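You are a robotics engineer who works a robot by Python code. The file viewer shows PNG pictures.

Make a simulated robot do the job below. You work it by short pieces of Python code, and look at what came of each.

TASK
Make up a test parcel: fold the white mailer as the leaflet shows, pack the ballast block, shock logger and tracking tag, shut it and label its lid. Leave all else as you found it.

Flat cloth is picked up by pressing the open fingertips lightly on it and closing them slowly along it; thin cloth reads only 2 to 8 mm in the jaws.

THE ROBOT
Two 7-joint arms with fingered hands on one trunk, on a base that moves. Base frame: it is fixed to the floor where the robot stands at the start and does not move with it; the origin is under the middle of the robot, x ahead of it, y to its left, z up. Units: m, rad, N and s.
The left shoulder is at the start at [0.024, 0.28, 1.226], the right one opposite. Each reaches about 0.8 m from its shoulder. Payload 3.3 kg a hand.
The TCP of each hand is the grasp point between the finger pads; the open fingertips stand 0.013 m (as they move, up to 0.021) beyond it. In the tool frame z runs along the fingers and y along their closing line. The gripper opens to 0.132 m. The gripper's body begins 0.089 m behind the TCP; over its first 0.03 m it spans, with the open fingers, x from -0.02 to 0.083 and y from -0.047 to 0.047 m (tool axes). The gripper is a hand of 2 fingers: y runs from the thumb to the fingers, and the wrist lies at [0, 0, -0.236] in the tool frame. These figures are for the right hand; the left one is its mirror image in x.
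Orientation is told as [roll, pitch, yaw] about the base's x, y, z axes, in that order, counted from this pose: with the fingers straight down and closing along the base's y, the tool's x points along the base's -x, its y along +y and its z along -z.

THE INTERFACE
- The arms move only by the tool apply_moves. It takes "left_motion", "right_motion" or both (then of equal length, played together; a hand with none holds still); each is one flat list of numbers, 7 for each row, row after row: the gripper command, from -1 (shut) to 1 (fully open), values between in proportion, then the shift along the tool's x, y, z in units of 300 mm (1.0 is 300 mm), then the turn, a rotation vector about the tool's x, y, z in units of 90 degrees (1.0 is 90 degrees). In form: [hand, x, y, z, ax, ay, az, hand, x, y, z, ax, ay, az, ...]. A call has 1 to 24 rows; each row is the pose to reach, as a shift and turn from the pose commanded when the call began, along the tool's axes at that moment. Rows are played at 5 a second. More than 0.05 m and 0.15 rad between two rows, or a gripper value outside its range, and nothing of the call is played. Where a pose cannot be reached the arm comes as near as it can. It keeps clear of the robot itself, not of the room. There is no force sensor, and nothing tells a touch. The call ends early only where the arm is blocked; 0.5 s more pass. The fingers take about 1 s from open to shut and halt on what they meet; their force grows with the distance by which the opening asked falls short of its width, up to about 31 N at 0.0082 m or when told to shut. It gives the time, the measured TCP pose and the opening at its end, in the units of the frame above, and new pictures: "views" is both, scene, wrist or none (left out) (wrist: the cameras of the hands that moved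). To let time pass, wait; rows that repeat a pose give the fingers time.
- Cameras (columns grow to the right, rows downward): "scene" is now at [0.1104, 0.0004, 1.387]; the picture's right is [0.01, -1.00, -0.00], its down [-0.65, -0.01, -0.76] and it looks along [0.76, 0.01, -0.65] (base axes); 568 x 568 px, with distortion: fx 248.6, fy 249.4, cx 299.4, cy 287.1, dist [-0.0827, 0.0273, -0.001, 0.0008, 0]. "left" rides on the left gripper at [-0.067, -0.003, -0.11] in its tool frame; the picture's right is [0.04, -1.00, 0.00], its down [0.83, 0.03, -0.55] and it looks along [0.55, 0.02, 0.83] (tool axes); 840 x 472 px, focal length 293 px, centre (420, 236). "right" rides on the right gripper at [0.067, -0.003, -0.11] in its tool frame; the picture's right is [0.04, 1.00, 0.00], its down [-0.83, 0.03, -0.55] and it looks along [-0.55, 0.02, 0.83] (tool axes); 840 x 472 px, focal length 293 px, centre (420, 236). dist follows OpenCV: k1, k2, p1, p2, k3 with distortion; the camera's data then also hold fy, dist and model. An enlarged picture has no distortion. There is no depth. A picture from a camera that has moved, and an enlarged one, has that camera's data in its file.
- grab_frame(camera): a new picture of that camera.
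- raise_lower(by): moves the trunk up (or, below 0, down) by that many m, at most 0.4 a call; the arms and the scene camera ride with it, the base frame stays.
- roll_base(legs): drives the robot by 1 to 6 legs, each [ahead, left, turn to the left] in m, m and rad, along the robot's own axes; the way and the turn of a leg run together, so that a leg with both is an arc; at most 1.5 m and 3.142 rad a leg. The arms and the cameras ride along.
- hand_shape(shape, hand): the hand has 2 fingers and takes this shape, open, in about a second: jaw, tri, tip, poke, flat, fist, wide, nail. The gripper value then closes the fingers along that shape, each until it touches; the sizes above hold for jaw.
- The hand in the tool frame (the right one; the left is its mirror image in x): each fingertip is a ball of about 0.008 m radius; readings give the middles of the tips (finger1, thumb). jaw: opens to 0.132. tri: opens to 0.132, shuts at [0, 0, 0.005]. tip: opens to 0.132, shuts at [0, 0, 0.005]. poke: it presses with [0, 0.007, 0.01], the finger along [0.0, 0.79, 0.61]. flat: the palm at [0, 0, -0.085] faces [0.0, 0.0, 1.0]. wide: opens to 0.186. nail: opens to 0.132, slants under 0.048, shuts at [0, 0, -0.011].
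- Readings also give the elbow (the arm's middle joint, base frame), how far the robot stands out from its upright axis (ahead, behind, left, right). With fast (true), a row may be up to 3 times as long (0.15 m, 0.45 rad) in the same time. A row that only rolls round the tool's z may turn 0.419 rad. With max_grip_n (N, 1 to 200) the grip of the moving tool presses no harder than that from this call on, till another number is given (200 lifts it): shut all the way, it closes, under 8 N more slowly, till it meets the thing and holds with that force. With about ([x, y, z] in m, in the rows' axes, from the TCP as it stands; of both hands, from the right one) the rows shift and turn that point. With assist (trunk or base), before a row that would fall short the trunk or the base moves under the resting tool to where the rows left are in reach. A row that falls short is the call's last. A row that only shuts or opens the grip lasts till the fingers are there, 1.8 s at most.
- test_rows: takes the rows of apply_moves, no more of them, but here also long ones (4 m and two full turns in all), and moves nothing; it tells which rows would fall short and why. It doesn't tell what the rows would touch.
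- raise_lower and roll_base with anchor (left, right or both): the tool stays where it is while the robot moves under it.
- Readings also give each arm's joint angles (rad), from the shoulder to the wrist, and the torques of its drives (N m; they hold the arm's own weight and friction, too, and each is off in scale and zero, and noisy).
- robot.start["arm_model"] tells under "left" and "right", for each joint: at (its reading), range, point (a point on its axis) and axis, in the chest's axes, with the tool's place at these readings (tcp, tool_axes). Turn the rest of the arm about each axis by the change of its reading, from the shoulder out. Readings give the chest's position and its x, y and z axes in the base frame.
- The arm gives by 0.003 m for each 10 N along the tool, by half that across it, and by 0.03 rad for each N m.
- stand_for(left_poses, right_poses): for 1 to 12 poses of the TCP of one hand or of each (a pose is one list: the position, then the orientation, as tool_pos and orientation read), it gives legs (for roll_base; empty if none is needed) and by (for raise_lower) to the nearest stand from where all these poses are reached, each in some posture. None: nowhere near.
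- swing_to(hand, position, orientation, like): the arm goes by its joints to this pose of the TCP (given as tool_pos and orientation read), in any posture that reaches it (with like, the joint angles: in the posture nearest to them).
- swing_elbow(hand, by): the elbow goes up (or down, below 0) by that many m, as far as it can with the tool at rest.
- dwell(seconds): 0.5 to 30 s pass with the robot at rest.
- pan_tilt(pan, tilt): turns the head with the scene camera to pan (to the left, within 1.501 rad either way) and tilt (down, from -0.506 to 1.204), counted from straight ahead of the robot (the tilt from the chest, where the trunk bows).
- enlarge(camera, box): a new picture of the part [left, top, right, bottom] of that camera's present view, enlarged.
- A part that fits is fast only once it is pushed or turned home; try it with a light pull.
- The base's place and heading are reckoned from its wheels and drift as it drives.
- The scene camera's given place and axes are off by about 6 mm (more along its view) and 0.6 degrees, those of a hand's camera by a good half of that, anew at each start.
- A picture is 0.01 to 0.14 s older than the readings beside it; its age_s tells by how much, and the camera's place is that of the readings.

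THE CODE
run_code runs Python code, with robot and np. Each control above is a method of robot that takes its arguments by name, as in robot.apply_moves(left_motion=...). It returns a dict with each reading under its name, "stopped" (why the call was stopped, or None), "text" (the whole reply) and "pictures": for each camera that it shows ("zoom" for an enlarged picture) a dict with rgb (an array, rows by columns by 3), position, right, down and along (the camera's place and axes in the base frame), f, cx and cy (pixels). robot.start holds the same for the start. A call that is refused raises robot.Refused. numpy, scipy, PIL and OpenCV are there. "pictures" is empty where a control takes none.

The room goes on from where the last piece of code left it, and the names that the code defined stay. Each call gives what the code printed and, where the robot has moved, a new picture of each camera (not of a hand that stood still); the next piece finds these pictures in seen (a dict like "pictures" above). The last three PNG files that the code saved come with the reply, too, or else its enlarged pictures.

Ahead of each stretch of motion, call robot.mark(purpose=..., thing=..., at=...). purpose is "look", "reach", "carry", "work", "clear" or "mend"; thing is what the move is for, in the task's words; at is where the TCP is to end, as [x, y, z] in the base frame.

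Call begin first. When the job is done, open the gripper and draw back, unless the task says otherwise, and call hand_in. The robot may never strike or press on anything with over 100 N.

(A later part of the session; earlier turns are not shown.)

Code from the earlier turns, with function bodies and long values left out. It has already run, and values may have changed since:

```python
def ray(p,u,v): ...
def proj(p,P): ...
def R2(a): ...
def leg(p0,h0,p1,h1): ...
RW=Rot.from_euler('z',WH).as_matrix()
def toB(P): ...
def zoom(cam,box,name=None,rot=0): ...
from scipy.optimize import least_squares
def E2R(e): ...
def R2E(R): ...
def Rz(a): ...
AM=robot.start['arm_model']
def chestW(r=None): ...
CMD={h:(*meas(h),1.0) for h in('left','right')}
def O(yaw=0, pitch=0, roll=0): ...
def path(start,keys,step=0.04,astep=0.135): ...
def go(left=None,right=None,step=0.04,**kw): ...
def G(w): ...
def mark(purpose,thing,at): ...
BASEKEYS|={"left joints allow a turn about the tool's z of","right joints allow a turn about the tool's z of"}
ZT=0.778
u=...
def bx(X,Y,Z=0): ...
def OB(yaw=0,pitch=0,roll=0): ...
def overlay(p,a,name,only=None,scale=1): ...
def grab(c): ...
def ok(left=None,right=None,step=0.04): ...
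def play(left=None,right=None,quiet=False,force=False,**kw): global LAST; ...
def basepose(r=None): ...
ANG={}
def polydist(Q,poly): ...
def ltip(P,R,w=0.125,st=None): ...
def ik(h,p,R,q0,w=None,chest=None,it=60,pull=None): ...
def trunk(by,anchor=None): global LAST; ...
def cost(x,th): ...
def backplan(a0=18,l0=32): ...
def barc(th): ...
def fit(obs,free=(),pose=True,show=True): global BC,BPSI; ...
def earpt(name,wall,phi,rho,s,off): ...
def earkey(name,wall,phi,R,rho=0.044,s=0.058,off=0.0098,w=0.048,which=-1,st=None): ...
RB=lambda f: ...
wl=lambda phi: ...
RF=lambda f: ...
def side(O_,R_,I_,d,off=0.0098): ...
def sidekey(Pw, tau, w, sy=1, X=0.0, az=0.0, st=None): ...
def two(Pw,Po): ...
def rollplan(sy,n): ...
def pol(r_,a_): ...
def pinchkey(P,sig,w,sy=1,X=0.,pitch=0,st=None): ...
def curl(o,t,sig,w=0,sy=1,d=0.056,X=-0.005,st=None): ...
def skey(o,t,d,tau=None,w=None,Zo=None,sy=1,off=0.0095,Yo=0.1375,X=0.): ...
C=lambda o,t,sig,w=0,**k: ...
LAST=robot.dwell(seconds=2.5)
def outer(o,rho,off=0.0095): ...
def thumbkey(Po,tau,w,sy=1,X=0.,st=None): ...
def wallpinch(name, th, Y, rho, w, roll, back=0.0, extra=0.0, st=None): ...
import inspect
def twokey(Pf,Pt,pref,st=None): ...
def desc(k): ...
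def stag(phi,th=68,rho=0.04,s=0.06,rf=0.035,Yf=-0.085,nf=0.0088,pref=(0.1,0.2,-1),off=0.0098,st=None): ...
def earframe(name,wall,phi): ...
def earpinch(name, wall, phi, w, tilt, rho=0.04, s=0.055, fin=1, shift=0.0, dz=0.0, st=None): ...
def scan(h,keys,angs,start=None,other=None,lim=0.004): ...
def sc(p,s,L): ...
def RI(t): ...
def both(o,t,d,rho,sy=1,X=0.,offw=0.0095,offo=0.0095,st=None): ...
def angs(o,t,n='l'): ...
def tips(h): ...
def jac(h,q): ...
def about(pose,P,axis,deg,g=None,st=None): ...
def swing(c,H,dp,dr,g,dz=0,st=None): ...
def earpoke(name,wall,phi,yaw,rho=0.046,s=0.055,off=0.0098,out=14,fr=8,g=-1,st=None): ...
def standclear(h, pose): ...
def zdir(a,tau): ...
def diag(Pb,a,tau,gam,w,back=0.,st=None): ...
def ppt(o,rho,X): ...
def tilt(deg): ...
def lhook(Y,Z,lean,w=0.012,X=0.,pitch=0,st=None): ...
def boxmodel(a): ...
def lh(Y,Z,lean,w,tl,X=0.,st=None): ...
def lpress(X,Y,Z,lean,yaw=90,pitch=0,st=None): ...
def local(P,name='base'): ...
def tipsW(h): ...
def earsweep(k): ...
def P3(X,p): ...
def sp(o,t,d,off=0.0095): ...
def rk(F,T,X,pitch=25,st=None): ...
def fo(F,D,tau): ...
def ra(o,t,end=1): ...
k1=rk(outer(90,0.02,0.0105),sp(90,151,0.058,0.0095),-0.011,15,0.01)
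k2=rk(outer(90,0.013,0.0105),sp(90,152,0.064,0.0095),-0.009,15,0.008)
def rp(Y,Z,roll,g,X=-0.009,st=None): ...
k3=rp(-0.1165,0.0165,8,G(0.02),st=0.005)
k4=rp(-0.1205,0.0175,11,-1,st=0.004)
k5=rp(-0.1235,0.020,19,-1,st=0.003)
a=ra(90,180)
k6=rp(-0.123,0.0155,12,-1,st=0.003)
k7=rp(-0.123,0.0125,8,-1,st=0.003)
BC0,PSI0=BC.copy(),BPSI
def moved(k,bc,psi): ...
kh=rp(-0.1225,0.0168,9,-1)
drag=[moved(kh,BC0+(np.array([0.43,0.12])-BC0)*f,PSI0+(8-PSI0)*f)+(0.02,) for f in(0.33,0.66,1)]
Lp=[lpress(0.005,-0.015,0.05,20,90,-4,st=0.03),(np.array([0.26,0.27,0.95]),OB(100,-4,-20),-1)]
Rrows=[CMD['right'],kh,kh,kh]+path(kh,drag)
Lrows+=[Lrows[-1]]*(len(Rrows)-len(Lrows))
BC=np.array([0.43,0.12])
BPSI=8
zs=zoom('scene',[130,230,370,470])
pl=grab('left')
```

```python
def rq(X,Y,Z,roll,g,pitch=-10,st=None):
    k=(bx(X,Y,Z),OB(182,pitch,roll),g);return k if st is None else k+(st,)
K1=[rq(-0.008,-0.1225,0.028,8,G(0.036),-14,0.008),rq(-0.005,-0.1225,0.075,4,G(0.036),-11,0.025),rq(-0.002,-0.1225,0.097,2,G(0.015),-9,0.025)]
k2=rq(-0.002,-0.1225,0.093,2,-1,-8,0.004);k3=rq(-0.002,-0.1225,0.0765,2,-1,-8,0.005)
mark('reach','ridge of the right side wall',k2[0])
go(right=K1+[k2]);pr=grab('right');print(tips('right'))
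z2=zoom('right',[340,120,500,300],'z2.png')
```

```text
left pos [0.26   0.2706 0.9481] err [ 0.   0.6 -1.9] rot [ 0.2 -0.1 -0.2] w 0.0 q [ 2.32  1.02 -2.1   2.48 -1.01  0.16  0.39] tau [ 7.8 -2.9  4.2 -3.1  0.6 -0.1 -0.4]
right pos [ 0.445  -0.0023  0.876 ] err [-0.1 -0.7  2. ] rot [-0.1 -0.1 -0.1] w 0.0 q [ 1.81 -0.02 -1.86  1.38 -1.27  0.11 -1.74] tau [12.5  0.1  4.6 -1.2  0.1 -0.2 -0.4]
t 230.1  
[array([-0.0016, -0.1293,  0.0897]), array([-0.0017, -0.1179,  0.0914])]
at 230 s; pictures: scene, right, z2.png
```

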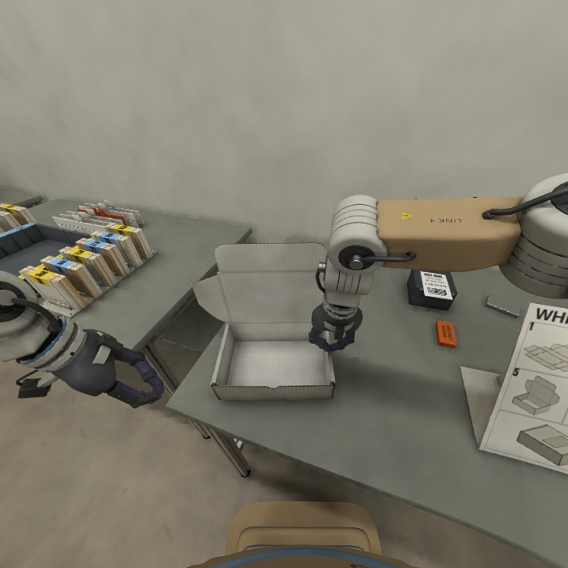

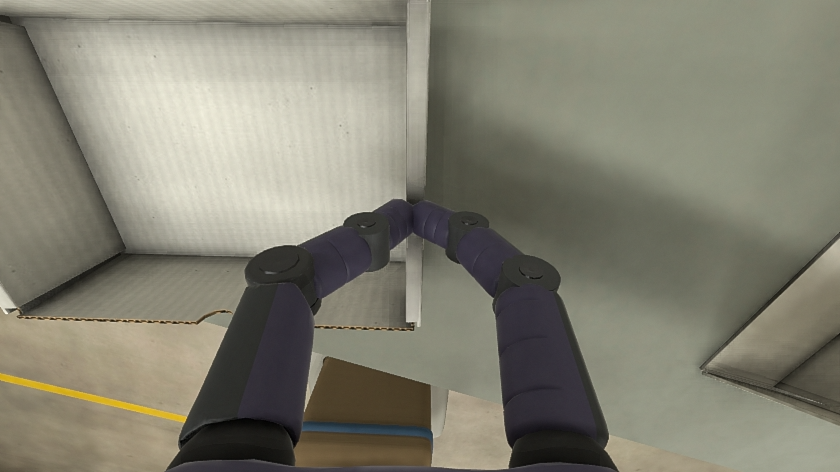

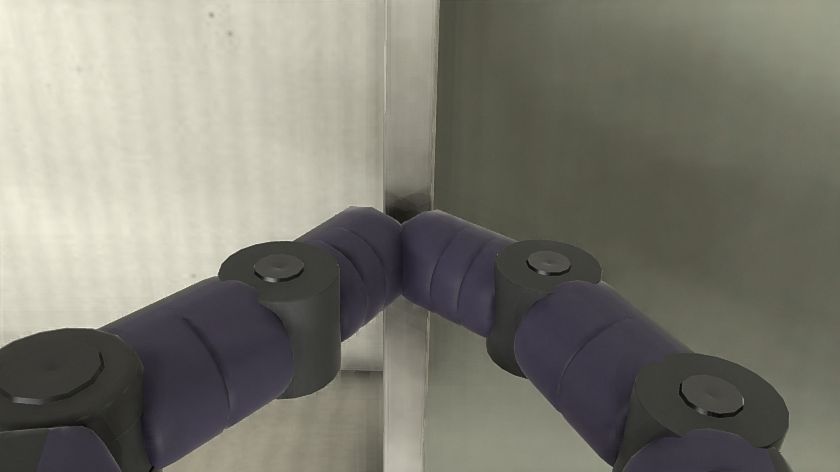

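```python
mark('work','ridge of the right side wall',k3[0])
go(right=[k3,k3]);print(tips('right'))
pl=grab('left');u=proj(pl,np.array([bx(0.04,-0.118,0)]))[0];z2=zoom('left',[u[0]-45,u[1]-25,u[0]+45,u[1]+25],'z1.png',rot=180)
pr=grab('right');u=proj(pr,np.array([bx(0.0,0.118,0)]))[0];print(u);z3=zoom('right',[0,0,200,280],'z2.png')
zi=zoom('scene',[395,255,535,360],'z3.png')
```

```text
left pos [0.2594 0.2705 0.9479] err [-0.6  0.5 -2.1] rot [ 0.2 -0.1 -0.2] w 0.0 q [ 2.3   1.02 -2.11  2.48 -1.    0.14  0.37] tau [ 7.7 -3.6  4.2 -3.   0.6 -0.  -0.3]
right pos [ 0.4435 -0.0021  0.8682] err [-1.6 -0.5 10.7] rot [-0.2 -0.3 -0.1] w 0.0 q [ 1.81 -0.04 -1.94  1.36 -1.2   0.14 -1.72] tau [ 2.5 -1.4  0.7  0.   1.3  0.2 -0.4]
t 231.5  
[array([-0.0033, -0.1278,  0.0849]), array([-0.0032, -0.1193,  0.0831])]
Traceback (most recent call last):
  File "code163", line 3, in <module>
    pl=grab('left');u=proj(pl,np.array([bx(0.04,-0.118,0)]))[0];z2=zoom('left',[u[0]-45,u[1]-25,u[0]+45,u[1]+25],'z1.png',rot=180)
                                                                                ~^^^
IndexError: invalid index to scalar variable.
at 232 s; pictures: scene, right
```

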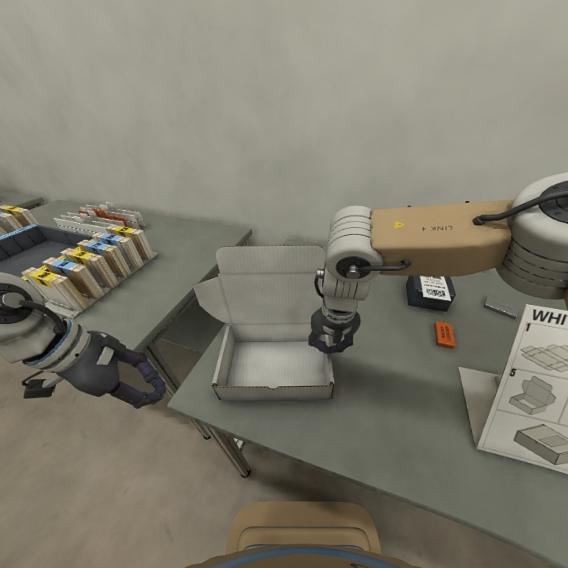

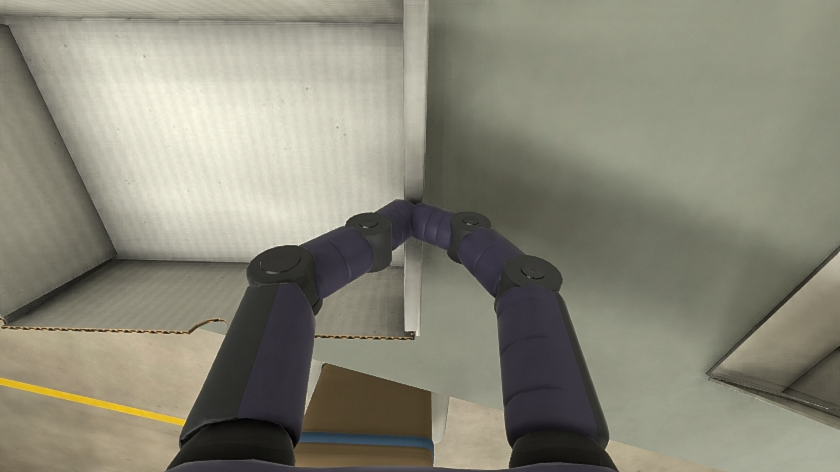

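```python
pl=grab('left');u=proj(pl,bx(0.04,-0.118,0));print(u);z2=zoom('left',[u[0]-45,u[1]-25,u[0]+45,u[1]+25],'z1.png',rot=180)
z3=zoom('right',[0,20,200,280],'z2.png')
zi=zoom('scene',[395,255,535,360],'z3.png')
```

```text
[435.9493 272.6213]
at 232 s; pictures: z1.png, z2.png, z3.png
```

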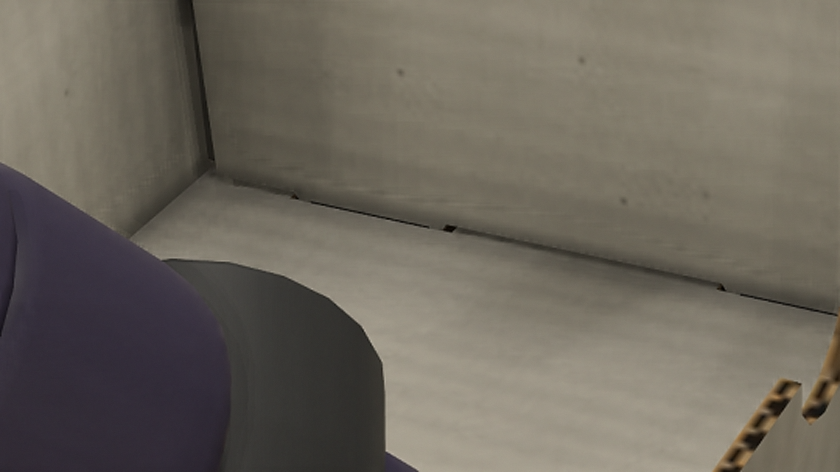

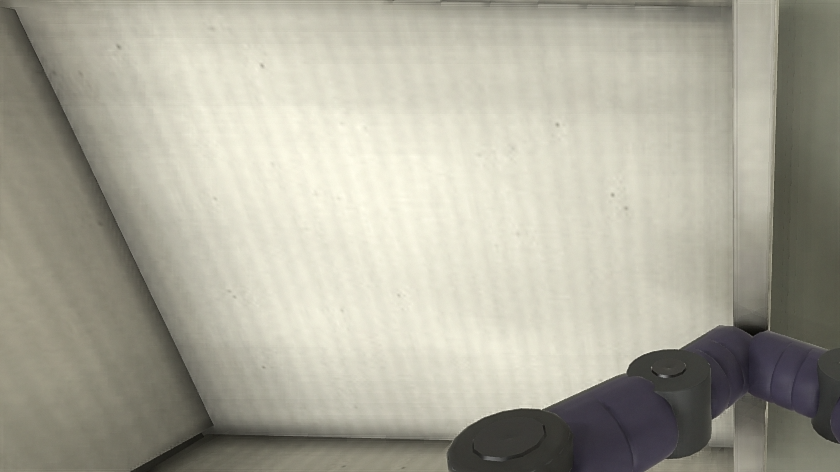

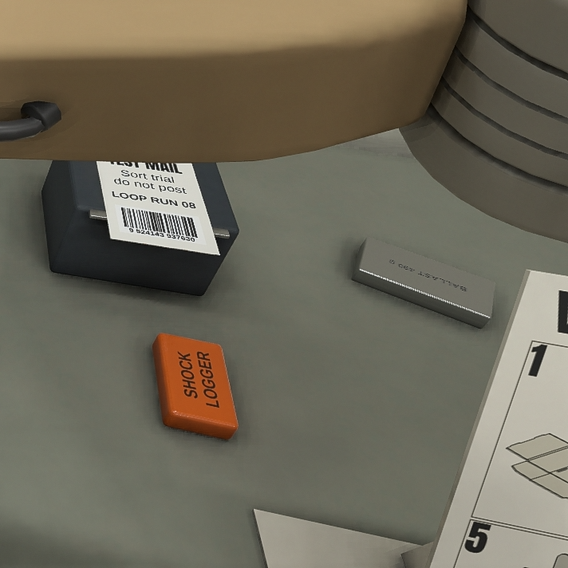

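```python
z1=zoom('scene',[316,366,346,402],'z1.png');z2=zoom('scene',[203,366,239,402],'z2.png');z3=zoom('right',[345,280,485,359],'z3.png')
```

```text
at 232 s; pictures: z1.png, z2.png, z3.png
```

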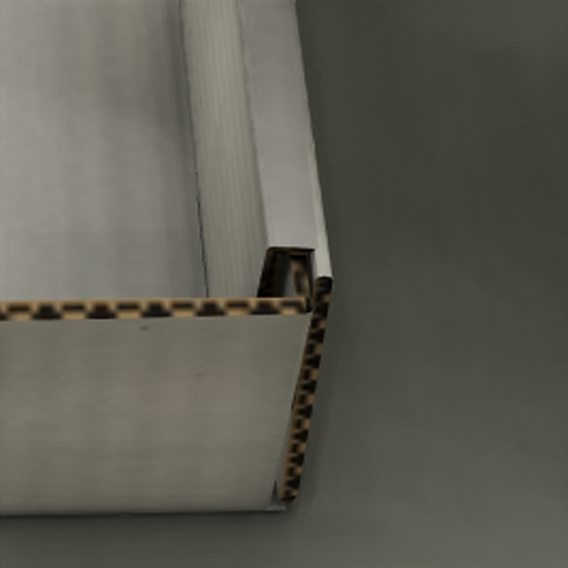

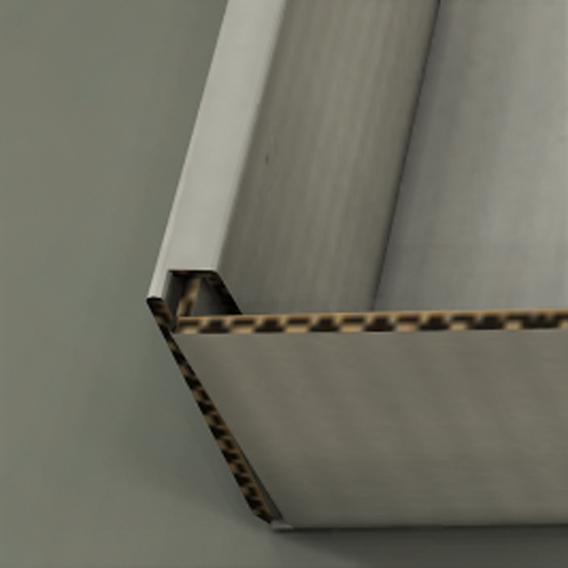

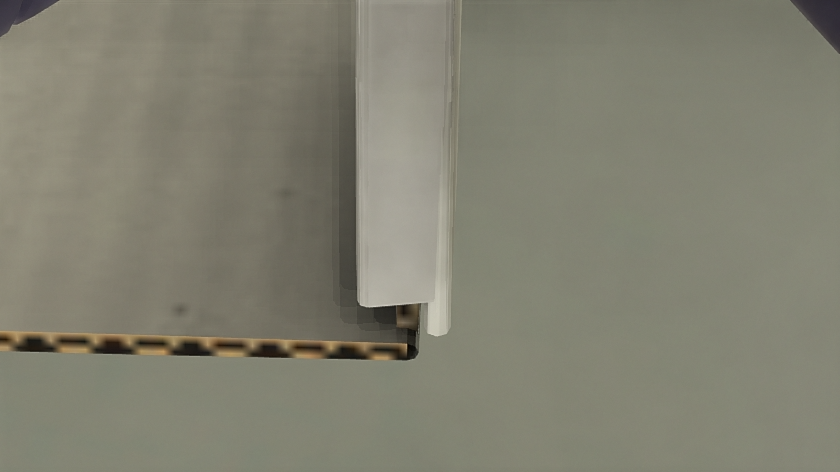

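```python
k4=rq(-0.002,-0.121,0.089,0,-1,-8,0.013);k5=rq(-0.002,-0.1165,0.088,-4,-1,-8);k6=rq(-0.002,-0.1165,0.0755,-4,-1,-8,0.005)
mark('work','ridge of the right side wall',k6[0])
go(right=[k4,k5,k6,k6]);print(tips('right'))
pl=grab('left');u=proj(pl,bx(0.04,-0.118,0));z2=zoom('left',[u[0]-45,u[1]-25,u[0]+45,u[1]+25],'z1.png',rot=180);z1=zoom('scene',[316,366,346,402],'z2.png')
```

```text
left pos [0.2595 0.2705 0.9481] err [-0.5  0.5 -1.9] rot [ 0.2 -0.1 -0.2] w 0.0 q [ 2.3   1.02 -2.11  2.48 -1.    0.14  0.37] tau [ 7.4 -3.5  4.4 -3.2  0.6 -0.1 -0.3]
right pos [0.4452 0.0045 0.8677] err [ 1.   0.1 11.2] rot [-0.1 -0.3 -0.2] w 0.0 q [ 1.82 -0.19 -1.99  1.2  -1.26  0.21 -1.75] tau [ 1.8 -2.   1.5  0.2  1.7  0.5 -0.4]
t 233.1  
[array([-0.0006, -0.1224,  0.0841]), array([-0.0003, -0.1132,  0.0837])]
at 233 s; pictures: scene, right, z1.png, z2.png
```

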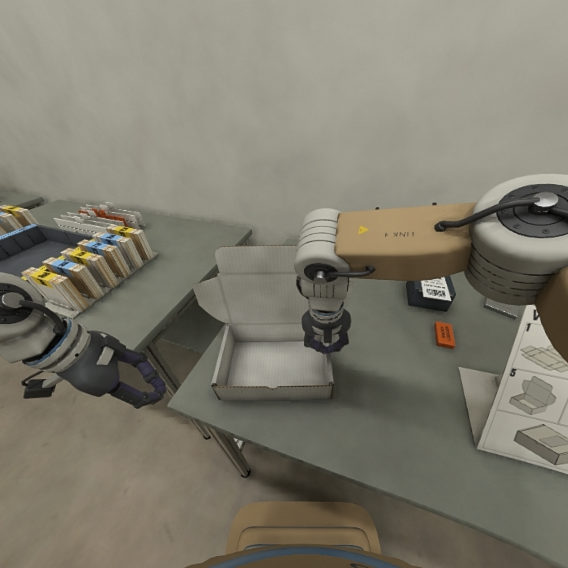

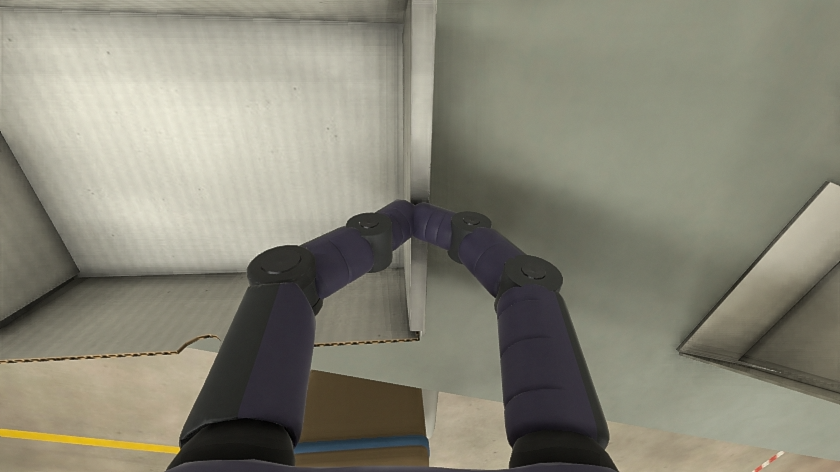

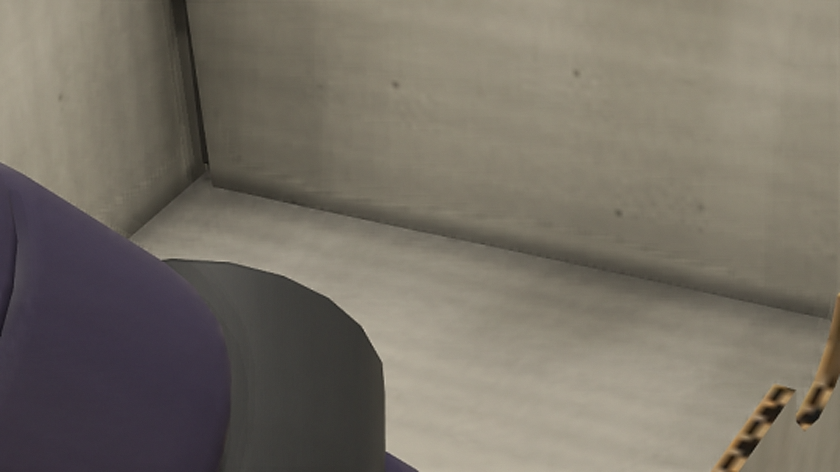

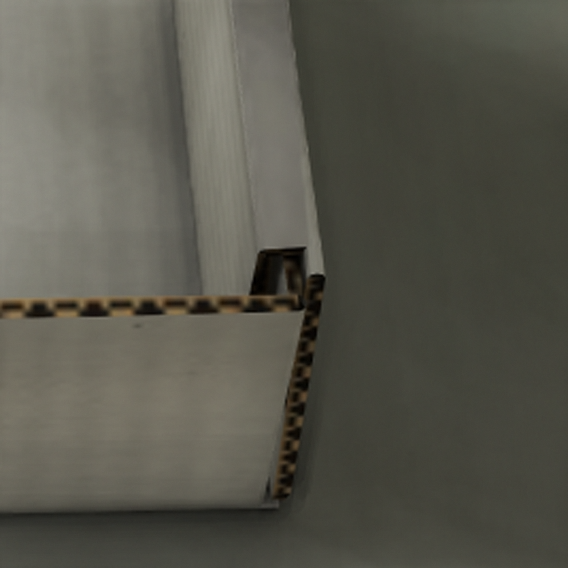

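```python
zl=zoom('scene',[424,314,464,354],'z1.png'); zb=zoom('scene',[478,286,524,332],'z2.png')
```

```text
at 233 s; pictures: z1.png, z2.png
```

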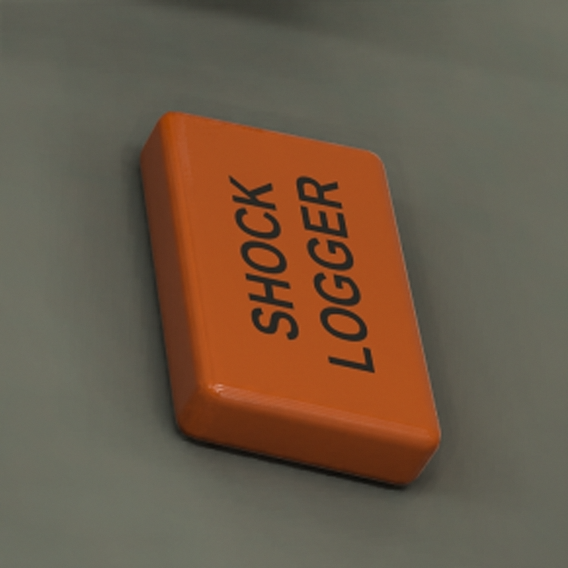

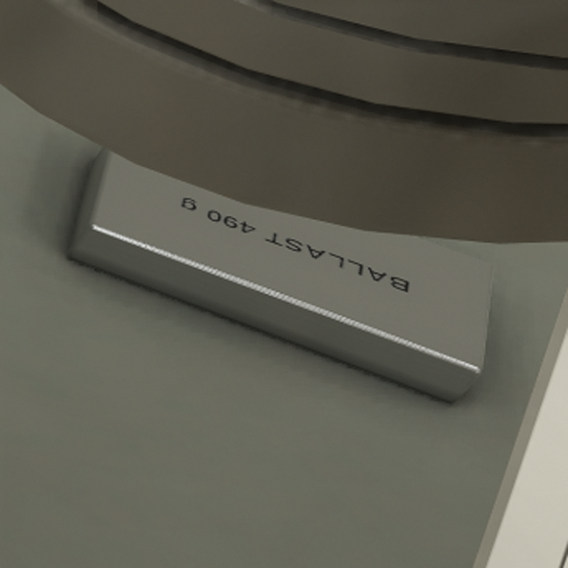

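```python
def cuboid(obs,x0):
    # obs: (pic,u,v,sx,sy,top); x0: cx,cy,yaw,L,W,H
    def f(x):
        out=[]
        for p,u,v,sx,sy,t in obs:
            P=np.r_[x[:2]+R2(np.radians(x[2]))@np.array([sx*x[3]/2,sy*x[4]/2]),ZT+t*x[5]];o,d=ray(p,u,v);e=P-o;out+=list((e-d*(e@d)/(d@d))*1000)
        return np.array(out)
    s=least_squares(f,x0,x_scale=[.01,.01,5,.01,.01,.01]);print(s.x.round(4),np.linalg.norm(s.fun.reshape(-1,3),axis=1).round(1));return s.x
LOG=cuboid([(zl,165,107,1,1,1),(zl,382,152,1,-1,1),(zl,445,437,-1,-1,1),(zl,208,388,-1,1,1),(zl,176,440,-1,1,0),(zl,410,492,-1,-1,0),(zl,137,155,1,1,0)],[0.588,-0.318,-20,0.08,0.05,0.02])
BAL=cuboid([(zb,92,226,-1,1,1),(zb,482,370,-1,-1,1),(zb,495,262,1,-1,1),(zb,66,258,-1,1,0),(zb,453,406,-1,-1,0),(zi,368,238,1,1,1),(zi,496,280,1,-1,1)],[0.75,-0.5,-30,0.04,0.1,0.02])
# the tag, from the earlier scene zoom (right after the slide)
TAG=cuboid([(p,(u+.5)/2-.5,(v+.5)/2-.5,a,b,t) for p,u,v,a,b,t in[(zs,1004,133,1,1,1),(zs,1066,110,1,-1,1),(zs,1102,134,-1,-1,1),(zs,1040,159,-1,1,1),(zs,1039,170,-1,1,0),(zs,1004,144,1,1,0)]],[0.94,-0.06,40,0.05,0.07,0.012])
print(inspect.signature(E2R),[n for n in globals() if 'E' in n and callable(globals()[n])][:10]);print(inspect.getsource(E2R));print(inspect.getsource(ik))
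```

```text
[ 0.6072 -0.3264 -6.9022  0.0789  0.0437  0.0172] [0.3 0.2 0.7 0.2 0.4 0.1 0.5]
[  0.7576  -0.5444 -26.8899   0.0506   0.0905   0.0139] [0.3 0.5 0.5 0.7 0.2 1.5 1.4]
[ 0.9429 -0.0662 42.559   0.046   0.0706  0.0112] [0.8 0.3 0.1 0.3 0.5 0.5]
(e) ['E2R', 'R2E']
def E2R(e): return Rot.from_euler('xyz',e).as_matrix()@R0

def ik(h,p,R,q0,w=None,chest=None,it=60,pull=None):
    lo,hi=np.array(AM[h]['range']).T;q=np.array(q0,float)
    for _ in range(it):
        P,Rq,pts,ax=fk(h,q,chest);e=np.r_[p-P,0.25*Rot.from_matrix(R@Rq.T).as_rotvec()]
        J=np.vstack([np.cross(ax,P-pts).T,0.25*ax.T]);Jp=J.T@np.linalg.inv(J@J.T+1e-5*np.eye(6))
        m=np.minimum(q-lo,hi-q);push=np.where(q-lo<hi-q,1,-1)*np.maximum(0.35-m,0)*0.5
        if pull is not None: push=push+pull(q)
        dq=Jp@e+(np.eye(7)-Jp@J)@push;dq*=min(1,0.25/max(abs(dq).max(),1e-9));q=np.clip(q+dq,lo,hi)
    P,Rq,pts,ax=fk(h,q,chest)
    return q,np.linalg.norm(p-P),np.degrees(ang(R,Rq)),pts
at 233 s; pictures: none, as the robot has not moved
```

```python
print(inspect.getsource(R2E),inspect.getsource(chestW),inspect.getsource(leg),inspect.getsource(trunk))
def PB(P,R): return [float(x) for x in toB(P)]+[float(x) for x in R2E(RW@R)]
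def gpose(c,close,lean,z,flip=False):
    # closing line at angle `close` (W); the hand leans about it by `lean`, wrist toward -(close-90)
    R=Rz(close-90)@O(180 if flip else 0,-lean,0);return np.array([c[0],c[1],z])-0.005*R[:,2],R
for nm,ps in(('tag45',[gpose(TAG,132.6,45,ZT+0.009)]),('tag20',[gpose(TAG,132.6,20,ZT+0.009)]),('bal',[gpose(BAL,153,0,ZT+0.009)]),('all',[gpose(TAG,132.6,45,ZT+0.009),gpose(BAL,153,0,ZT+0.009),gpose(LOG,83,0,ZT+0.009),(bx(0,0,0.02),OB(0,-10,0))])):
    r=robot.stand_for(right_poses=[PB(*p) for p in ps]);print(nm,{k:v for k,v in r.items() if k not in BASEKEYS and k not in('text','pictures')})
z1=zoom('left',[0,0,420,300],'z1.png')
```

```text
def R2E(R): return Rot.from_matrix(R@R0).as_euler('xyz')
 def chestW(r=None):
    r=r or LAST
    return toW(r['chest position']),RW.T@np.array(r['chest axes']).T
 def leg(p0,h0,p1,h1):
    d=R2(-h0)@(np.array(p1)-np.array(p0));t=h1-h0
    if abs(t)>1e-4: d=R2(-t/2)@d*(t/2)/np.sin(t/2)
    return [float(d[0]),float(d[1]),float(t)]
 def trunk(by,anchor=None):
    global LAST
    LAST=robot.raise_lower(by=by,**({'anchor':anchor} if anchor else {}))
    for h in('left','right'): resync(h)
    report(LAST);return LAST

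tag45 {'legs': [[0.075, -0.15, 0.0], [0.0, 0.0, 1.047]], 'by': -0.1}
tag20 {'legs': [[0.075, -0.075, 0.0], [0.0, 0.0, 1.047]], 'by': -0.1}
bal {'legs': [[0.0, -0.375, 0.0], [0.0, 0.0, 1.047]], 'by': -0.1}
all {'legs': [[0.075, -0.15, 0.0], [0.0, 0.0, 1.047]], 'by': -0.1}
at 233 s; pictures: scene, z1.png
```

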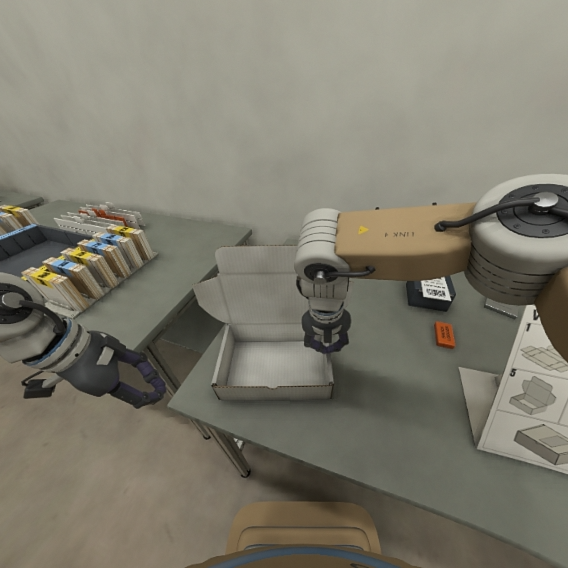

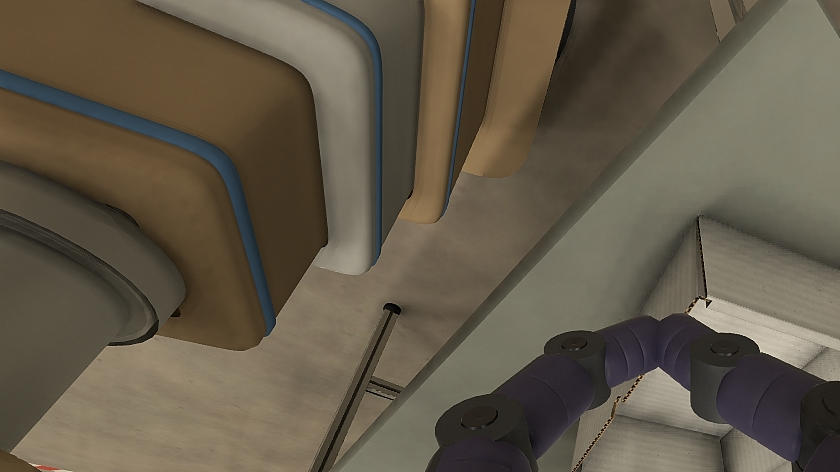

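```python
p0,h0=basepose()
def tier(a,b):
    def f(x):
        out=[]
        for (u,v),s in((a,1),(b,-1)):
            P=np.r_[p0+R2(h0)@np.array([x[0],s*x[1]]),x[2]];o,d=ray(z1,u,v);e=P-o;out+=list((e-d*(e@d))*1000)
        return out
    s=least_squares(f,[0.13,0.13,0.7]);print(s.x.round(3),np.abs(s.fun).max().round(1))
tier((228,165),(272,330));tier((372,40),(376,262))
print(chestW(),AM['right']['point'][:4],LAST['stands out'])
```

```text
[0.098 0.084 0.752] 0.6
[0.134 0.121 0.605] 0.3
(array([ 0.0069, -0.0178,  1.174 ]), array([[ 0.9851, -0.1689,  0.0324],
       [ 0.1688,  0.9856,  0.007 ],
       [-0.0331, -0.0015,  0.9995]])) [[0.015, -0.2137, 0.001], [0.015, -0.2798, 0.001], [0.0838, -0.3127, 0.0437], [0.2594, -0.3665, 0.1365]] [0.515, 0.295, 0.586, 0.339]
at 233 s; pictures: none, as the robot has not moved
```

```python
cNow,CNow=chestW();cl=Rz(-np.degrees(h0))@(cNow-np.r_[p0,0]);Cl=Rz(-np.degrees(h0))@CNow
def vchest(x,y,hd,dz=0): return np.r_[x,y,dz]+Rz(hd)@cl,Rz(hd)@Cl
def armsph(pts):
    L=[]
    for a,b,r in((1,3,0.062),(3,4,0.052)):
        L+=[(pts[a]*(1-t)+pts[b]*t,r) for t in np.linspace(0,1,7)]
    L.append((pts[3],0.075));return np.array([l[0] for l in L]),np.array([l[1] for l in L])
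def armstand(pts):
    P,r=armsph(pts);e=np.array([0.994,-0.11]);Q=np.c_[(P[:,:2]-[0.308,-0.316])@e,P[:,2]];lat=(P[:,:2]-[0.308,-0.316])@np.array([0.11,0.994])
    return round(float((np.hypot(polydist(Q,[(0,0.778),(0.2,0.778),(0.165,1.04)]),np.maximum(lat,0))-r).min()),3)
def gp(c,yaw,lean,z,side=0):
    R=Rz(yaw)@O(0,lean,side);return np.array([c[0],c[1],z])-0.005*R[:,2],R
ch=vchest(0.068,-0.06,62);sh=ch[0]+ch[1]@np.array(AM['right']['point'][1]);print('shoulder',sh)
cands={'hover':(np.array([0.55,-0.17,0.95]),O(100,-10,0)),'bal63':gp(BAL,63,20,ZT+.009),'bal63b':gp(BAL,63,30,ZT+.009),'bal243':gp(BAL,243,-25,ZT+.009),'log-7':gp(LOG,-7,0,ZT+.01),'log173':gp(LOG,173,0,ZT+.01),'tag43':gp(TAG,42.6,-35,ZT+.008),'tag133':gp(TAG,132.6,-0,ZT+.008,-0),'tag223':gp(TAG,222.6,35,ZT+.008),
 'pl_bal':(bx(0.012,0,0.013),OB(0,-12,0)),'pl_bal90':(bx(0.012,0,0.013),OB(90,0,20)),'pl_log':(bx(0.012,-0.065,0.013),OB(0,-10,0)),'pl_log180':(bx(0.012,-0.065,0.013),OB(180,-18,0)),'pl_tag':(bx(0.012,0.066,0.012),OB(90,0,35))}
for n,(P,R) in cands.items():
    best=None
    for q0 in([1.5,1.0,-1.8,1.2,-1.0,0,0],[1.5,1.5,-1.5,1.0,-1.0,0,1.5],[1.5,1.5,-1.5,1.0,-1.0,0,-1.5]):
        q,e,a,pts=ik('right',P,R,q0,chest=ch,it=150)
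        if best is None or e+a/200<best[1]+best[2]/200-1e-4: best=(q,e,a,pts)
    q,e,a,pts=best;print(n,'d',round(np.linalg.norm(P-0.236*R[:,2]-sh),3),'err',round(e*1000),round(a),q.round(2),'elbow',pts[3].round(2),'stand',armstand(pts),standclear('right',(P,R,0))[1])
```

```text
shoulder [ 0.3251 -0.1633  1.1749]
hover d 0.184 err 70 13 [ 0.76  2.32 -0.75  2.51 -1.15  0.15  0.04] elbow [ 0.47 -0.36  1.33] stand 0.172 0.106
bal63 d 0.584 err 21 1 [-0.3   1.35 -1.59  0.15  0.    1.19 -0.  ] elbow [ 0.56 -0.32  1.09] stand 0.024 0.22
bal63b d 0.587 err 48 6 [-0.23  1.34 -1.82  0.15 -0.    1.2   0.13] elbow [ 0.56 -0.32  1.09] stand 0.021 0.222
bal243 d 0.585 err 37 6 [-0.22  1.45 -1.78  0.36  0.04  1.08 -3.  ] elbow [ 0.57 -0.32  1.12] stand 0.048 0.221
log-7 d 0.357 err 0 0 [ 1.23  2.22 -1.91  1.93 -0.9   0.    0.87] elbow [ 0.47 -0.41  1.22] stand 0.085 0.036
log173 d 0.357 err 0 0 [ 1.23  2.22 -1.91  1.93 -0.9   0.   -2.27] elbow [ 0.47 -0.41  1.22] stand 0.085 0.081
tag43 d 0.55 err 0 0 [ 1.12  1.23 -1.81  0.57 -0.33  0.47  0.15] elbow [ 0.61 -0.19  1.11] stand 0.12 0.334
tag133 d 0.643 err 125 11 [ 0.95  0.97  0.6   0.12 -0.01 -1.38  2.59] elbow [ 0.61 -0.16  1.1 ] stand 0.135 0.451
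tag223 d 0.55 err 0 0 [ 1.28  1.23 -2.24  0.62 -0.07  0.49 -2.69] elbow [ 0.61 -0.19  1.12] stand 0.123 0.334
pl_bal d 0.323 err 0 0 [ 1.79  0.35 -2.24  2.08 -1.14 -0.23  2.6 ] elbow [0.53 0.05 1.21] stand 0.201 0.381
pl_bal90 d 0.289 err 0 0 [ 1.35  0.97 -1.72  2.25 -1.05 -0.52  0.49] elbow [ 0.61 -0.11  1.13] stand 0.164 0.314
pl_log d 0.275 err 0 0 [ 1.78  0.53 -2.26  2.31 -1.17 -0.36  2.64] elbow [0.56 0.01 1.2 ] stand 0.201 0.318
pl_log180 d 0.268 err 0 0 [ 1.78  0.29 -2.34  2.35 -1.23 -0.42 -0.22] elbow [0.52 0.06 1.21] stand 0.201 0.317
pl_tag d 0.314 err 0 0 [ 1.25  0.99 -1.78  2.16 -0.56 -0.63  0.13] elbow [ 0.61 -0.12  1.11] stand 0.155 0.315
at 233 s; pictures: none, as the robot has not moved
```

```python
def armlid(pts,a=None):
    P,r=armsph(pts);Pb=(P-bx(0,0,0))@Rz(BPSI);m=9
    for k,(T,poly) in boxmodel(a or ANG).items():
        if k in('L','T','Dl','Dr'):
            Q=(Pb-T[:3,3])@T[:3,:3];m=min(m,(np.hypot(polydist(Q[:,:2],poly),Q[:,2])-r).min())
    return round(float(m),3)
def solve(P,R,ch,h='right'):
    best=None
    for q0 in([1.3,1.0,-1.9,1.2,-0.8,0,0],[0.2,1.4,-1.7,0.8,-0.3,0.8,0]):
        q,e,a,pts=ik(h,P,R,q0,chest=ch,it=100,pull=lambda q:np.array([0,0,0.15*(-1.95-q[2]),0,0,0,0]))
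        if best is None or e+a/200<best[1]+best[2]/200-1e-4: best=(q,e,a,pts)
    return best
for y,hd,dz in((-0.06,62,0),(-0.10,60,0),(-0.14,60,0),(-0.14,68,0),(-0.10,52,0),(-0.14,68,0.03)):
    x=0.237+0.141*y-0.163;ch=vchest(x,y,hd,dz);sh=ch[0]+ch[1]@np.array(AM['right']['point'][1]);print('\n',x,y,hd,dz,'shoulder',sh.round(3))
    for n,(P,R) in {'bal':gp(BAL,-27,-22,ZT+.009),'log':gp(LOG,-7,5,ZT+.01),'tag':gp(TAG,42.6,-45,ZT+.008),'pl_bal':(bx(0.012,0,0.013),OB(0,-22,0)),'pl_bal90':(bx(0.0,0,0.013),OB(90,0,22)),'pl_log':(bx(0.012,-0.065,0.013),OB(0,-10,0)),'pl_tag':(bx(0.012,0.066,0.012),OB(90,0,45))}.items():
        q,e,a,pts=solve(P,R,ch);print(n,'d',round(np.linalg.norm(P-0.236*R[:,2]-sh),3),'err',round(e*1000),q.round(2),'elbow',pts[3].round(2),'stand',armstand(pts),standclear('right',(P,R,0))[1],'lid',armlid(pts))
```

```text
0.06553999999999999 -0.06 62 0 shoulder [ 0.323 -0.163  1.175]
bal d 0.518 err 0 [ 1.87  2.19 -2.    0.76 -0.94 -0.02  0.16] elbow [ 0.48 -0.4   1.12] stand 0.011 0.159 lid 0.237
log d 0.377 err 0 [ 1.31  2.17 -1.9   1.81 -1.04  0.1   0.82] elbow [ 0.48 -0.41  1.21] stand 0.091 0.045 lid 0.237
tag d 0.541 err 0 [ 1.01  1.32 -1.95  0.76  0.12  0.33  0.41] elbow [ 0.6  -0.23  1.11] stand 0.102 0.296 lid 0.155
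pl_bal d 0.319 err 0 [ 1.76  0.16 -2.26  2.09 -1.27 -0.3   2.84] elbow [0.48 0.08 1.2 ] stand 0.202 0.379 lid 0.058
pl_bal90 d 0.281 err 0 [ 1.49  0.96 -1.94  2.29 -0.89 -0.56  0.5 ] elbow [ 0.61 -0.1   1.14] stand 0.172 0.304 lid -0.014
pl_log d 0.276 err 0 [ 1.75  0.56 -2.22  2.31 -1.21 -0.36  2.62] elbow [0.56 0.   1.2 ] stand 0.202 0.318 lid 0.028
pl_tag d 0.313 err 0 [ 1.17  1.09 -1.95  2.17 -0.05 -0.6  -0.24] elbow [ 0.61 -0.15  1.1 ] stand 0.138 0.279 lid -0.021

 0.05989999999999998 -0.1 60 0 shoulder [ 0.313 -0.212  1.175]
bal d 0.494 err 0 [ 1.58  2.11 -2.13  1.1  -0.73  0.04  0.63] elbow [ 0.48 -0.45  1.16] stand 0.049 0.159 lid 0.276
log d 0.367 err 0 [ 1.37  2.04 -1.84  1.85 -1.13  0.05  0.96] elbow [ 0.5  -0.44  1.19] stand 0.082 0.045 lid 0.266
tag d 0.55 err 0 [ 1.1   1.16 -1.95  0.63  0.01  0.34  0.37] elbow [ 0.59 -0.24  1.1 ] stand 0.076 0.296 lid 0.156
pl_bal d 0.362 err 0 [ 1.76  0.1  -2.25  1.86 -1.23 -0.21  2.64] elbow [0.47 0.04 1.2 ] stand 0.179 0.379 lid 0.067
pl_bal90 d 0.321 err 0 [ 1.54  0.81 -1.95  2.11 -0.87 -0.45  0.48] elbow [ 0.59 -0.12  1.15] stand 0.148 0.304 lid -0.003
pl_log d 0.318 err 0 [ 1.74  0.48 -2.16  2.1  -1.19 -0.25  2.48] elbow [ 0.55 -0.04  1.2 ] stand 0.176 0.318 lid 0.038
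pl_tag d 0.348 err 0 [ 1.27  0.93 -1.95  2.01 -0.16 -0.54 -0.1 ] elbow [ 0.59 -0.16  1.1 ] stand 0.116 0.279 lid -0.017

 0.054259999999999975 -0.14 60 0 shoulder [ 0.308 -0.252  1.175]
bal d 0.476 err 0 [ 1.22  2.01 -2.09  1.29 -0.52  0.06  0.96] elbow [ 0.5  -0.48  1.2 ] stand 0.089 0.159 lid 0.301
log d 0.361 err 0 [ 1.37  1.94 -1.81  1.88 -1.16  0.03  1.09] elbow [ 0.51 -0.46  1.19] stand 0.082 0.045 lid 0.267
tag d 0.559 err 0 [ 1.11  1.01 -1.95  0.43 -0.04  0.4   0.4 ] elbow [ 0.58 -0.24  1.08] stand 0.058 0.296 lid 0.145
pl_bal d 0.399 err 0 [ 1.74  0.06 -2.23  1.65 -1.22 -0.15  2.49] elbow [0.45 0.   1.2 ] stand 0.166 0.379 lid 0.074
pl_bal90 d 0.354 err 0 [ 1.56  0.71 -1.95  1.95 -0.85 -0.36  0.46] elbow [ 0.57 -0.13  1.15] stand 0.13 0.304 lid 0.005
pl_log d 0.353 err 0 [ 1.73  0.42 -2.13  1.92 -1.18 -0.17  2.37] elbow [ 0.53 -0.06  1.2 ] stand 0.158 0.318 lid 0.046
pl_tag d 0.379 err 0 [ 1.32  0.81 -1.95  1.87 -0.21 -0.48 -0.02] elbow [ 0.58 -0.17  1.11] stand 0.1 0.279 lid -0.012

 0.054259999999999975 -0.14 68 0 shoulder [ 0.321 -0.216  1.175]
bal d 0.487 err 0 [ 1.6   2.29 -2.09  1.16 -0.77 -0.01  0.61] elbow [ 0.47 -0.46  1.16] stand 0.047 0.159 lid 0.273
log d 0.359 err 0 [ 1.34  2.17 -1.89  1.9  -1.07  0.05  1.  ] elbow [ 0.5  -0.44  1.2 ] stand 0.094 0.045 lid 0.266
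tag d 0.544 err 0 [ 1.02  1.3  -1.95  0.72  0.08  0.28  0.47] elbow [ 0.6  -0.24  1.11] stand 0.078 0.296 lid 0.17
pl_bal d 0.365 err 0 [ 1.76  0.22 -2.25  1.85 -1.24 -0.2   2.65] elbow [0.47 0.04 1.2 ] stand 0.173 0.379 lid 0.064
pl_bal90 d 0.32 err 0 [ 1.53  0.91 -1.95  2.11 -0.87 -0.46  0.52] elbow [ 0.59 -0.11  1.15] stand 0.146 0.304 lid -0.004
pl_log d 0.319 err 0 [ 1.75  0.59 -2.17  2.1  -1.2  -0.25  2.5 ] elbow [ 0.55 -0.03  1.2 ] stand 0.171 0.318 lid 0.037
pl_tag d 0.348 err 0 [ 1.26  1.02 -1.95  2.01 -0.13 -0.56 -0.07] elbow [ 0.6  -0.15  1.11] stand 0.119 0.279 lid -0.018

 0.05989999999999998 -0.1 52 0 shoulder [ 0.295 -0.246  1.175]
bal d 0.489 err 0 [ 1.14  1.85 -1.97  1.19 -0.56  0.1   0.92] elbow [ 0.49 -0.47  1.19] stand 0.078 0.159 lid 0.306
log d 0.373 err 0 [ 1.42  1.8  -1.79  1.8  -1.22  0.03  1.02] elbow [ 0.5  -0.46  1.18] stand 0.068 0.045 lid 0.267
tag d 0.57 err 9 [ 1.15  0.84 -2.06  0.31 -0.01  0.48  0.44] elbow [ 0.57 -0.22  1.07] stand 0.061 0.296 lid 0.125
pl_bal d 0.395 err 0 [ 1.75 -0.04 -2.22  1.68 -1.2  -0.16  2.47] elbow [0.45 0.   1.2 ] stand 0.177 0.379 lid 0.077
pl_bal90 d 0.354 err 0 [ 1.56  0.61 -1.95  1.95 -0.85 -0.35  0.41] elbow [ 0.57 -0.14  1.15] stand 0.132 0.304 lid 0.007
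pl_log d 0.352 err 0 [ 1.73  0.33 -2.12  1.93 -1.17 -0.18  2.33] elbow [ 0.52 -0.07  1.2 ] stand 0.166 0.318 lid 0.047
pl_tag d 0.379 err 0 [ 1.33  0.73 -1.95  1.86 -0.23 -0.44 -0.06] elbow [ 0.57 -0.18  1.1 ] stand 0.098 0.279 lid -0.01

 0.054259999999999975 -0.14 68 0.03 shoulder [ 0.321 -0.216  1.205]
bal d 0.498 err 0 [ 1.83  2.32 -2.1   1.04 -0.84 -0.12  0.41] elbow [ 0.47 -0.46  1.15] stand 0.035 0.159 lid 0.285
log d 0.372 err 0 [ 1.12  2.06 -1.97  1.87 -0.76  0.08  1.06] elbow [ 0.53 -0.42  1.25] stand 0.113 0.045 lid 0.265
tag d 0.556 err 0 [ 0.84  1.16 -1.95  0.47  0.22  0.35  0.63] elbow [ 0.59 -0.22  1.1 ] stand 0.089 0.296 lid 0.144
pl_bal d 0.379 err 0 [ 1.65  0.22 -2.24  1.77 -1.24 -0.27  2.61] elbow [0.47 0.04 1.2 ] stand 0.191 0.379 lid 0.064
pl_bal90 d 0.337 err 0 [ 1.43  0.9  -1.95  2.04 -0.78 -0.5   0.42] elbow [ 0.59 -0.11  1.16] stand 0.161 0.304 lid -0.006
pl_log d 0.334 err 0 [ 1.63  0.59 -2.14  2.02 -1.19 -0.32  2.45] elbow [ 0.55 -0.03  1.2 ] stand 0.187 0.318 lid 0.035
pl_tag d 0.367 err 0 [ 1.17  0.98 -1.95  1.93 -0.03 -0.54 -0.14] elbow [ 0.59 -0.15  1.12] stand 0.133 0.279 lid -0.016
at 233 s; pictures: none, as the robot has not moved
```

```python
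pt=np.array(AM['right']['point']);L1=np.linalg.norm(pt[3]-pt[1]);L2=np.linalg.norm(pt[4]-pt[3]);print(L1,L2,np.linalg.norm(pt[5]-pt[4]))
def armpts(sh,wr,s,side=-1):
    v=wr-sh;d=np.linalg.norm(v);u=v/d
    if d>L1+L2: return None
    a=(L1**2-L2**2+d*d)/(2*d);r=np.sqrt(max(L1**2-a*a,0));o=side*np.cross([0,0,1.],u);o/=np.linalg.norm(o);up=np.cross(u,o)*side
    E=sh+a*u+r*(np.cos(np.radians(s))*o+np.sin(np.radians(s))*up);return np.array([sh,sh,sh,E,wr])
def rate(sh,P,R,side=-1):
    wr=P-0.236*R[:,2];A=[armpts(sh,wr,s,side) for s in(0,20,40)]
    if A[0] is None: return 'far %.3f'%np.linalg.norm(wr-sh)
    return 'd %.3f stand %s lid %s'%(np.linalg.norm(wr-sh),[armstand(a) for a in A],[armlid(a) for a in A])
for y,hd,dz in((-0.10,60,0),(-0.10,60,0.08),(-0.14,66,0),(-0.14,66,0.08),(-0.14,66,0.13),(-0.18,70,0),(-0.18,70,0.13),(-0.18,70,-0.04)):
    x=0.237+0.141*y-0.16;ch=vchest(x,y,hd,dz);sh=ch[0]+ch[1]@pt[1];print('\n',y,hd,dz,'shoulder',sh.round(3))
    for n,(P,R) in {'bal':gp(BAL,-27,-20,ZT+.009),'log':gp(LOG,173,0,ZT+.01),'tag':gp(TAG,42.6,-45,ZT+.008),'pl_bal':(bx(0.012,0,0.013),OB(0,-20,0)),'pl_log':(bx(0.012,-0.065,0.013),OB(180,-15,0))}.items(): print('  ',n,rate(sh,P,R))
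```

```text
0.2925893026069135 0.2000057499173461 0.07074524719018233

 -0.1 60 0 shoulder [ 0.316 -0.212  1.175]
   bal far 0.498
   log d 0.345 stand [-0.041, 0.014, 0.059] lid [0.24, 0.24, 0.24]
   tag far 0.548
   pl_bal d 0.363 stand [0.168, 0.176, 0.177] lid [-0.029, -0.017, 0.023]
   pl_log d 0.311 stand [0.149, 0.166, 0.177] lid [0.008, 0.001, 0.016]

 -0.1 60 0.08 shoulder [ 0.316 -0.212  1.255]
   bal far 0.530
   log d 0.386 stand [-0.007, 0.036, 0.062] lid [0.24, 0.24, 0.24]
   tag far 0.584
   pl_bal d 0.404 stand [0.204, 0.219, 0.229] lid [0.002, 0.013, 0.044]
   pl_log d 0.358 stand [0.176, 0.203, 0.222] lid [0.026, 0.017, 0.029]

 -0.14 66 0 shoulder [ 0.321 -0.225  1.175]
   bal d 0.487 stand [-0.009, 0.001, 0.013] lid [0.266, 0.268, 0.268]
   log d 0.337 stand [-0.042, 0.017, 0.063] lid [0.24, 0.24, 0.24]
   tag far 0.544
   pl_bal d 0.374 stand [0.159, 0.166, 0.168] lid [-0.023, -0.013, 0.026]
   pl_log d 0.321 stand [0.141, 0.158, 0.168] lid [0.01, 0.004, 0.02]

 -0.14 66 0.08 shoulder [ 0.321 -0.225  1.255]
   bal far 0.519
   log d 0.379 stand [-0.009, 0.037, 0.065] lid [0.24, 0.24, 0.24]
   tag far 0.581
   pl_bal d 0.414 stand [0.198, 0.212, 0.22] lid [0.008, 0.019, 0.047]
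   pl_log d 0.366 stand [0.171, 0.197, 0.215] lid [0.027, 0.02, 0.032]

 -0.14 66 0.13 shoulder [ 0.321 -0.225  1.305]
   bal far 0.544
   log d 0.410 stand [0.015, 0.046, 0.065] lid [0.24, 0.24, 0.24]
   tag far 0.608
   pl_bal d 0.445 stand [0.223, 0.24, 0.252] lid [0.038, 0.047, 0.066]
   pl_log d 0.400 stand [0.189, 0.219, 0.242] lid [0.04, 0.035, 0.042]

 -0.18 70 0 shoulder [ 0.321 -0.246  1.175]
   bal d 0.476 stand [-0.017, 0.003, 0.023] lid [0.285, 0.286, 0.286]
   log d 0.331 stand [-0.038, 0.023, 0.068] lid [0.24, 0.24, 0.24]
   tag far 0.547
   pl_bal d 0.393 stand [0.148, 0.155, 0.159] lid [-0.008, -0.001, 0.033]
   pl_log d 0.340 stand [0.13, 0.146, 0.157] lid [0.016, 0.013, 0.028]

 -0.18 70 0.13 shoulder [ 0.321 -0.246  1.305]
   bal far 0.534
   log d 0.406 stand [0.014, 0.05, 0.068] lid [0.24, 0.24, 0.24]
   tag far 0.610
   pl_bal d 0.461 stand [0.216, 0.23, 0.241] lid [0.057, 0.063, 0.078]
   pl_log d 0.415 stand [0.182, 0.21, 0.233] lid [0.046, 0.043, 0.049]

 -0.18 70 -0.04 shoulder [ 0.321 -0.246  1.135]
   bal d 0.463 stand [-0.033, -0.009, 0.017] lid [0.27, 0.27, 0.27]
   log d 0.316 stand [-0.045, 0.014, 0.055] lid [0.24, 0.24, 0.24]
   tag far 0.532
   pl_bal d 0.379 stand [0.13, 0.136, 0.137] lid [-0.017, -0.011, 0.025]
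   pl_log d 0.324 stand [0.115, 0.128, 0.137] lid [0.001, 0.009, 0.025]
at 233 s; pictures: none, as the robot has not moved
```

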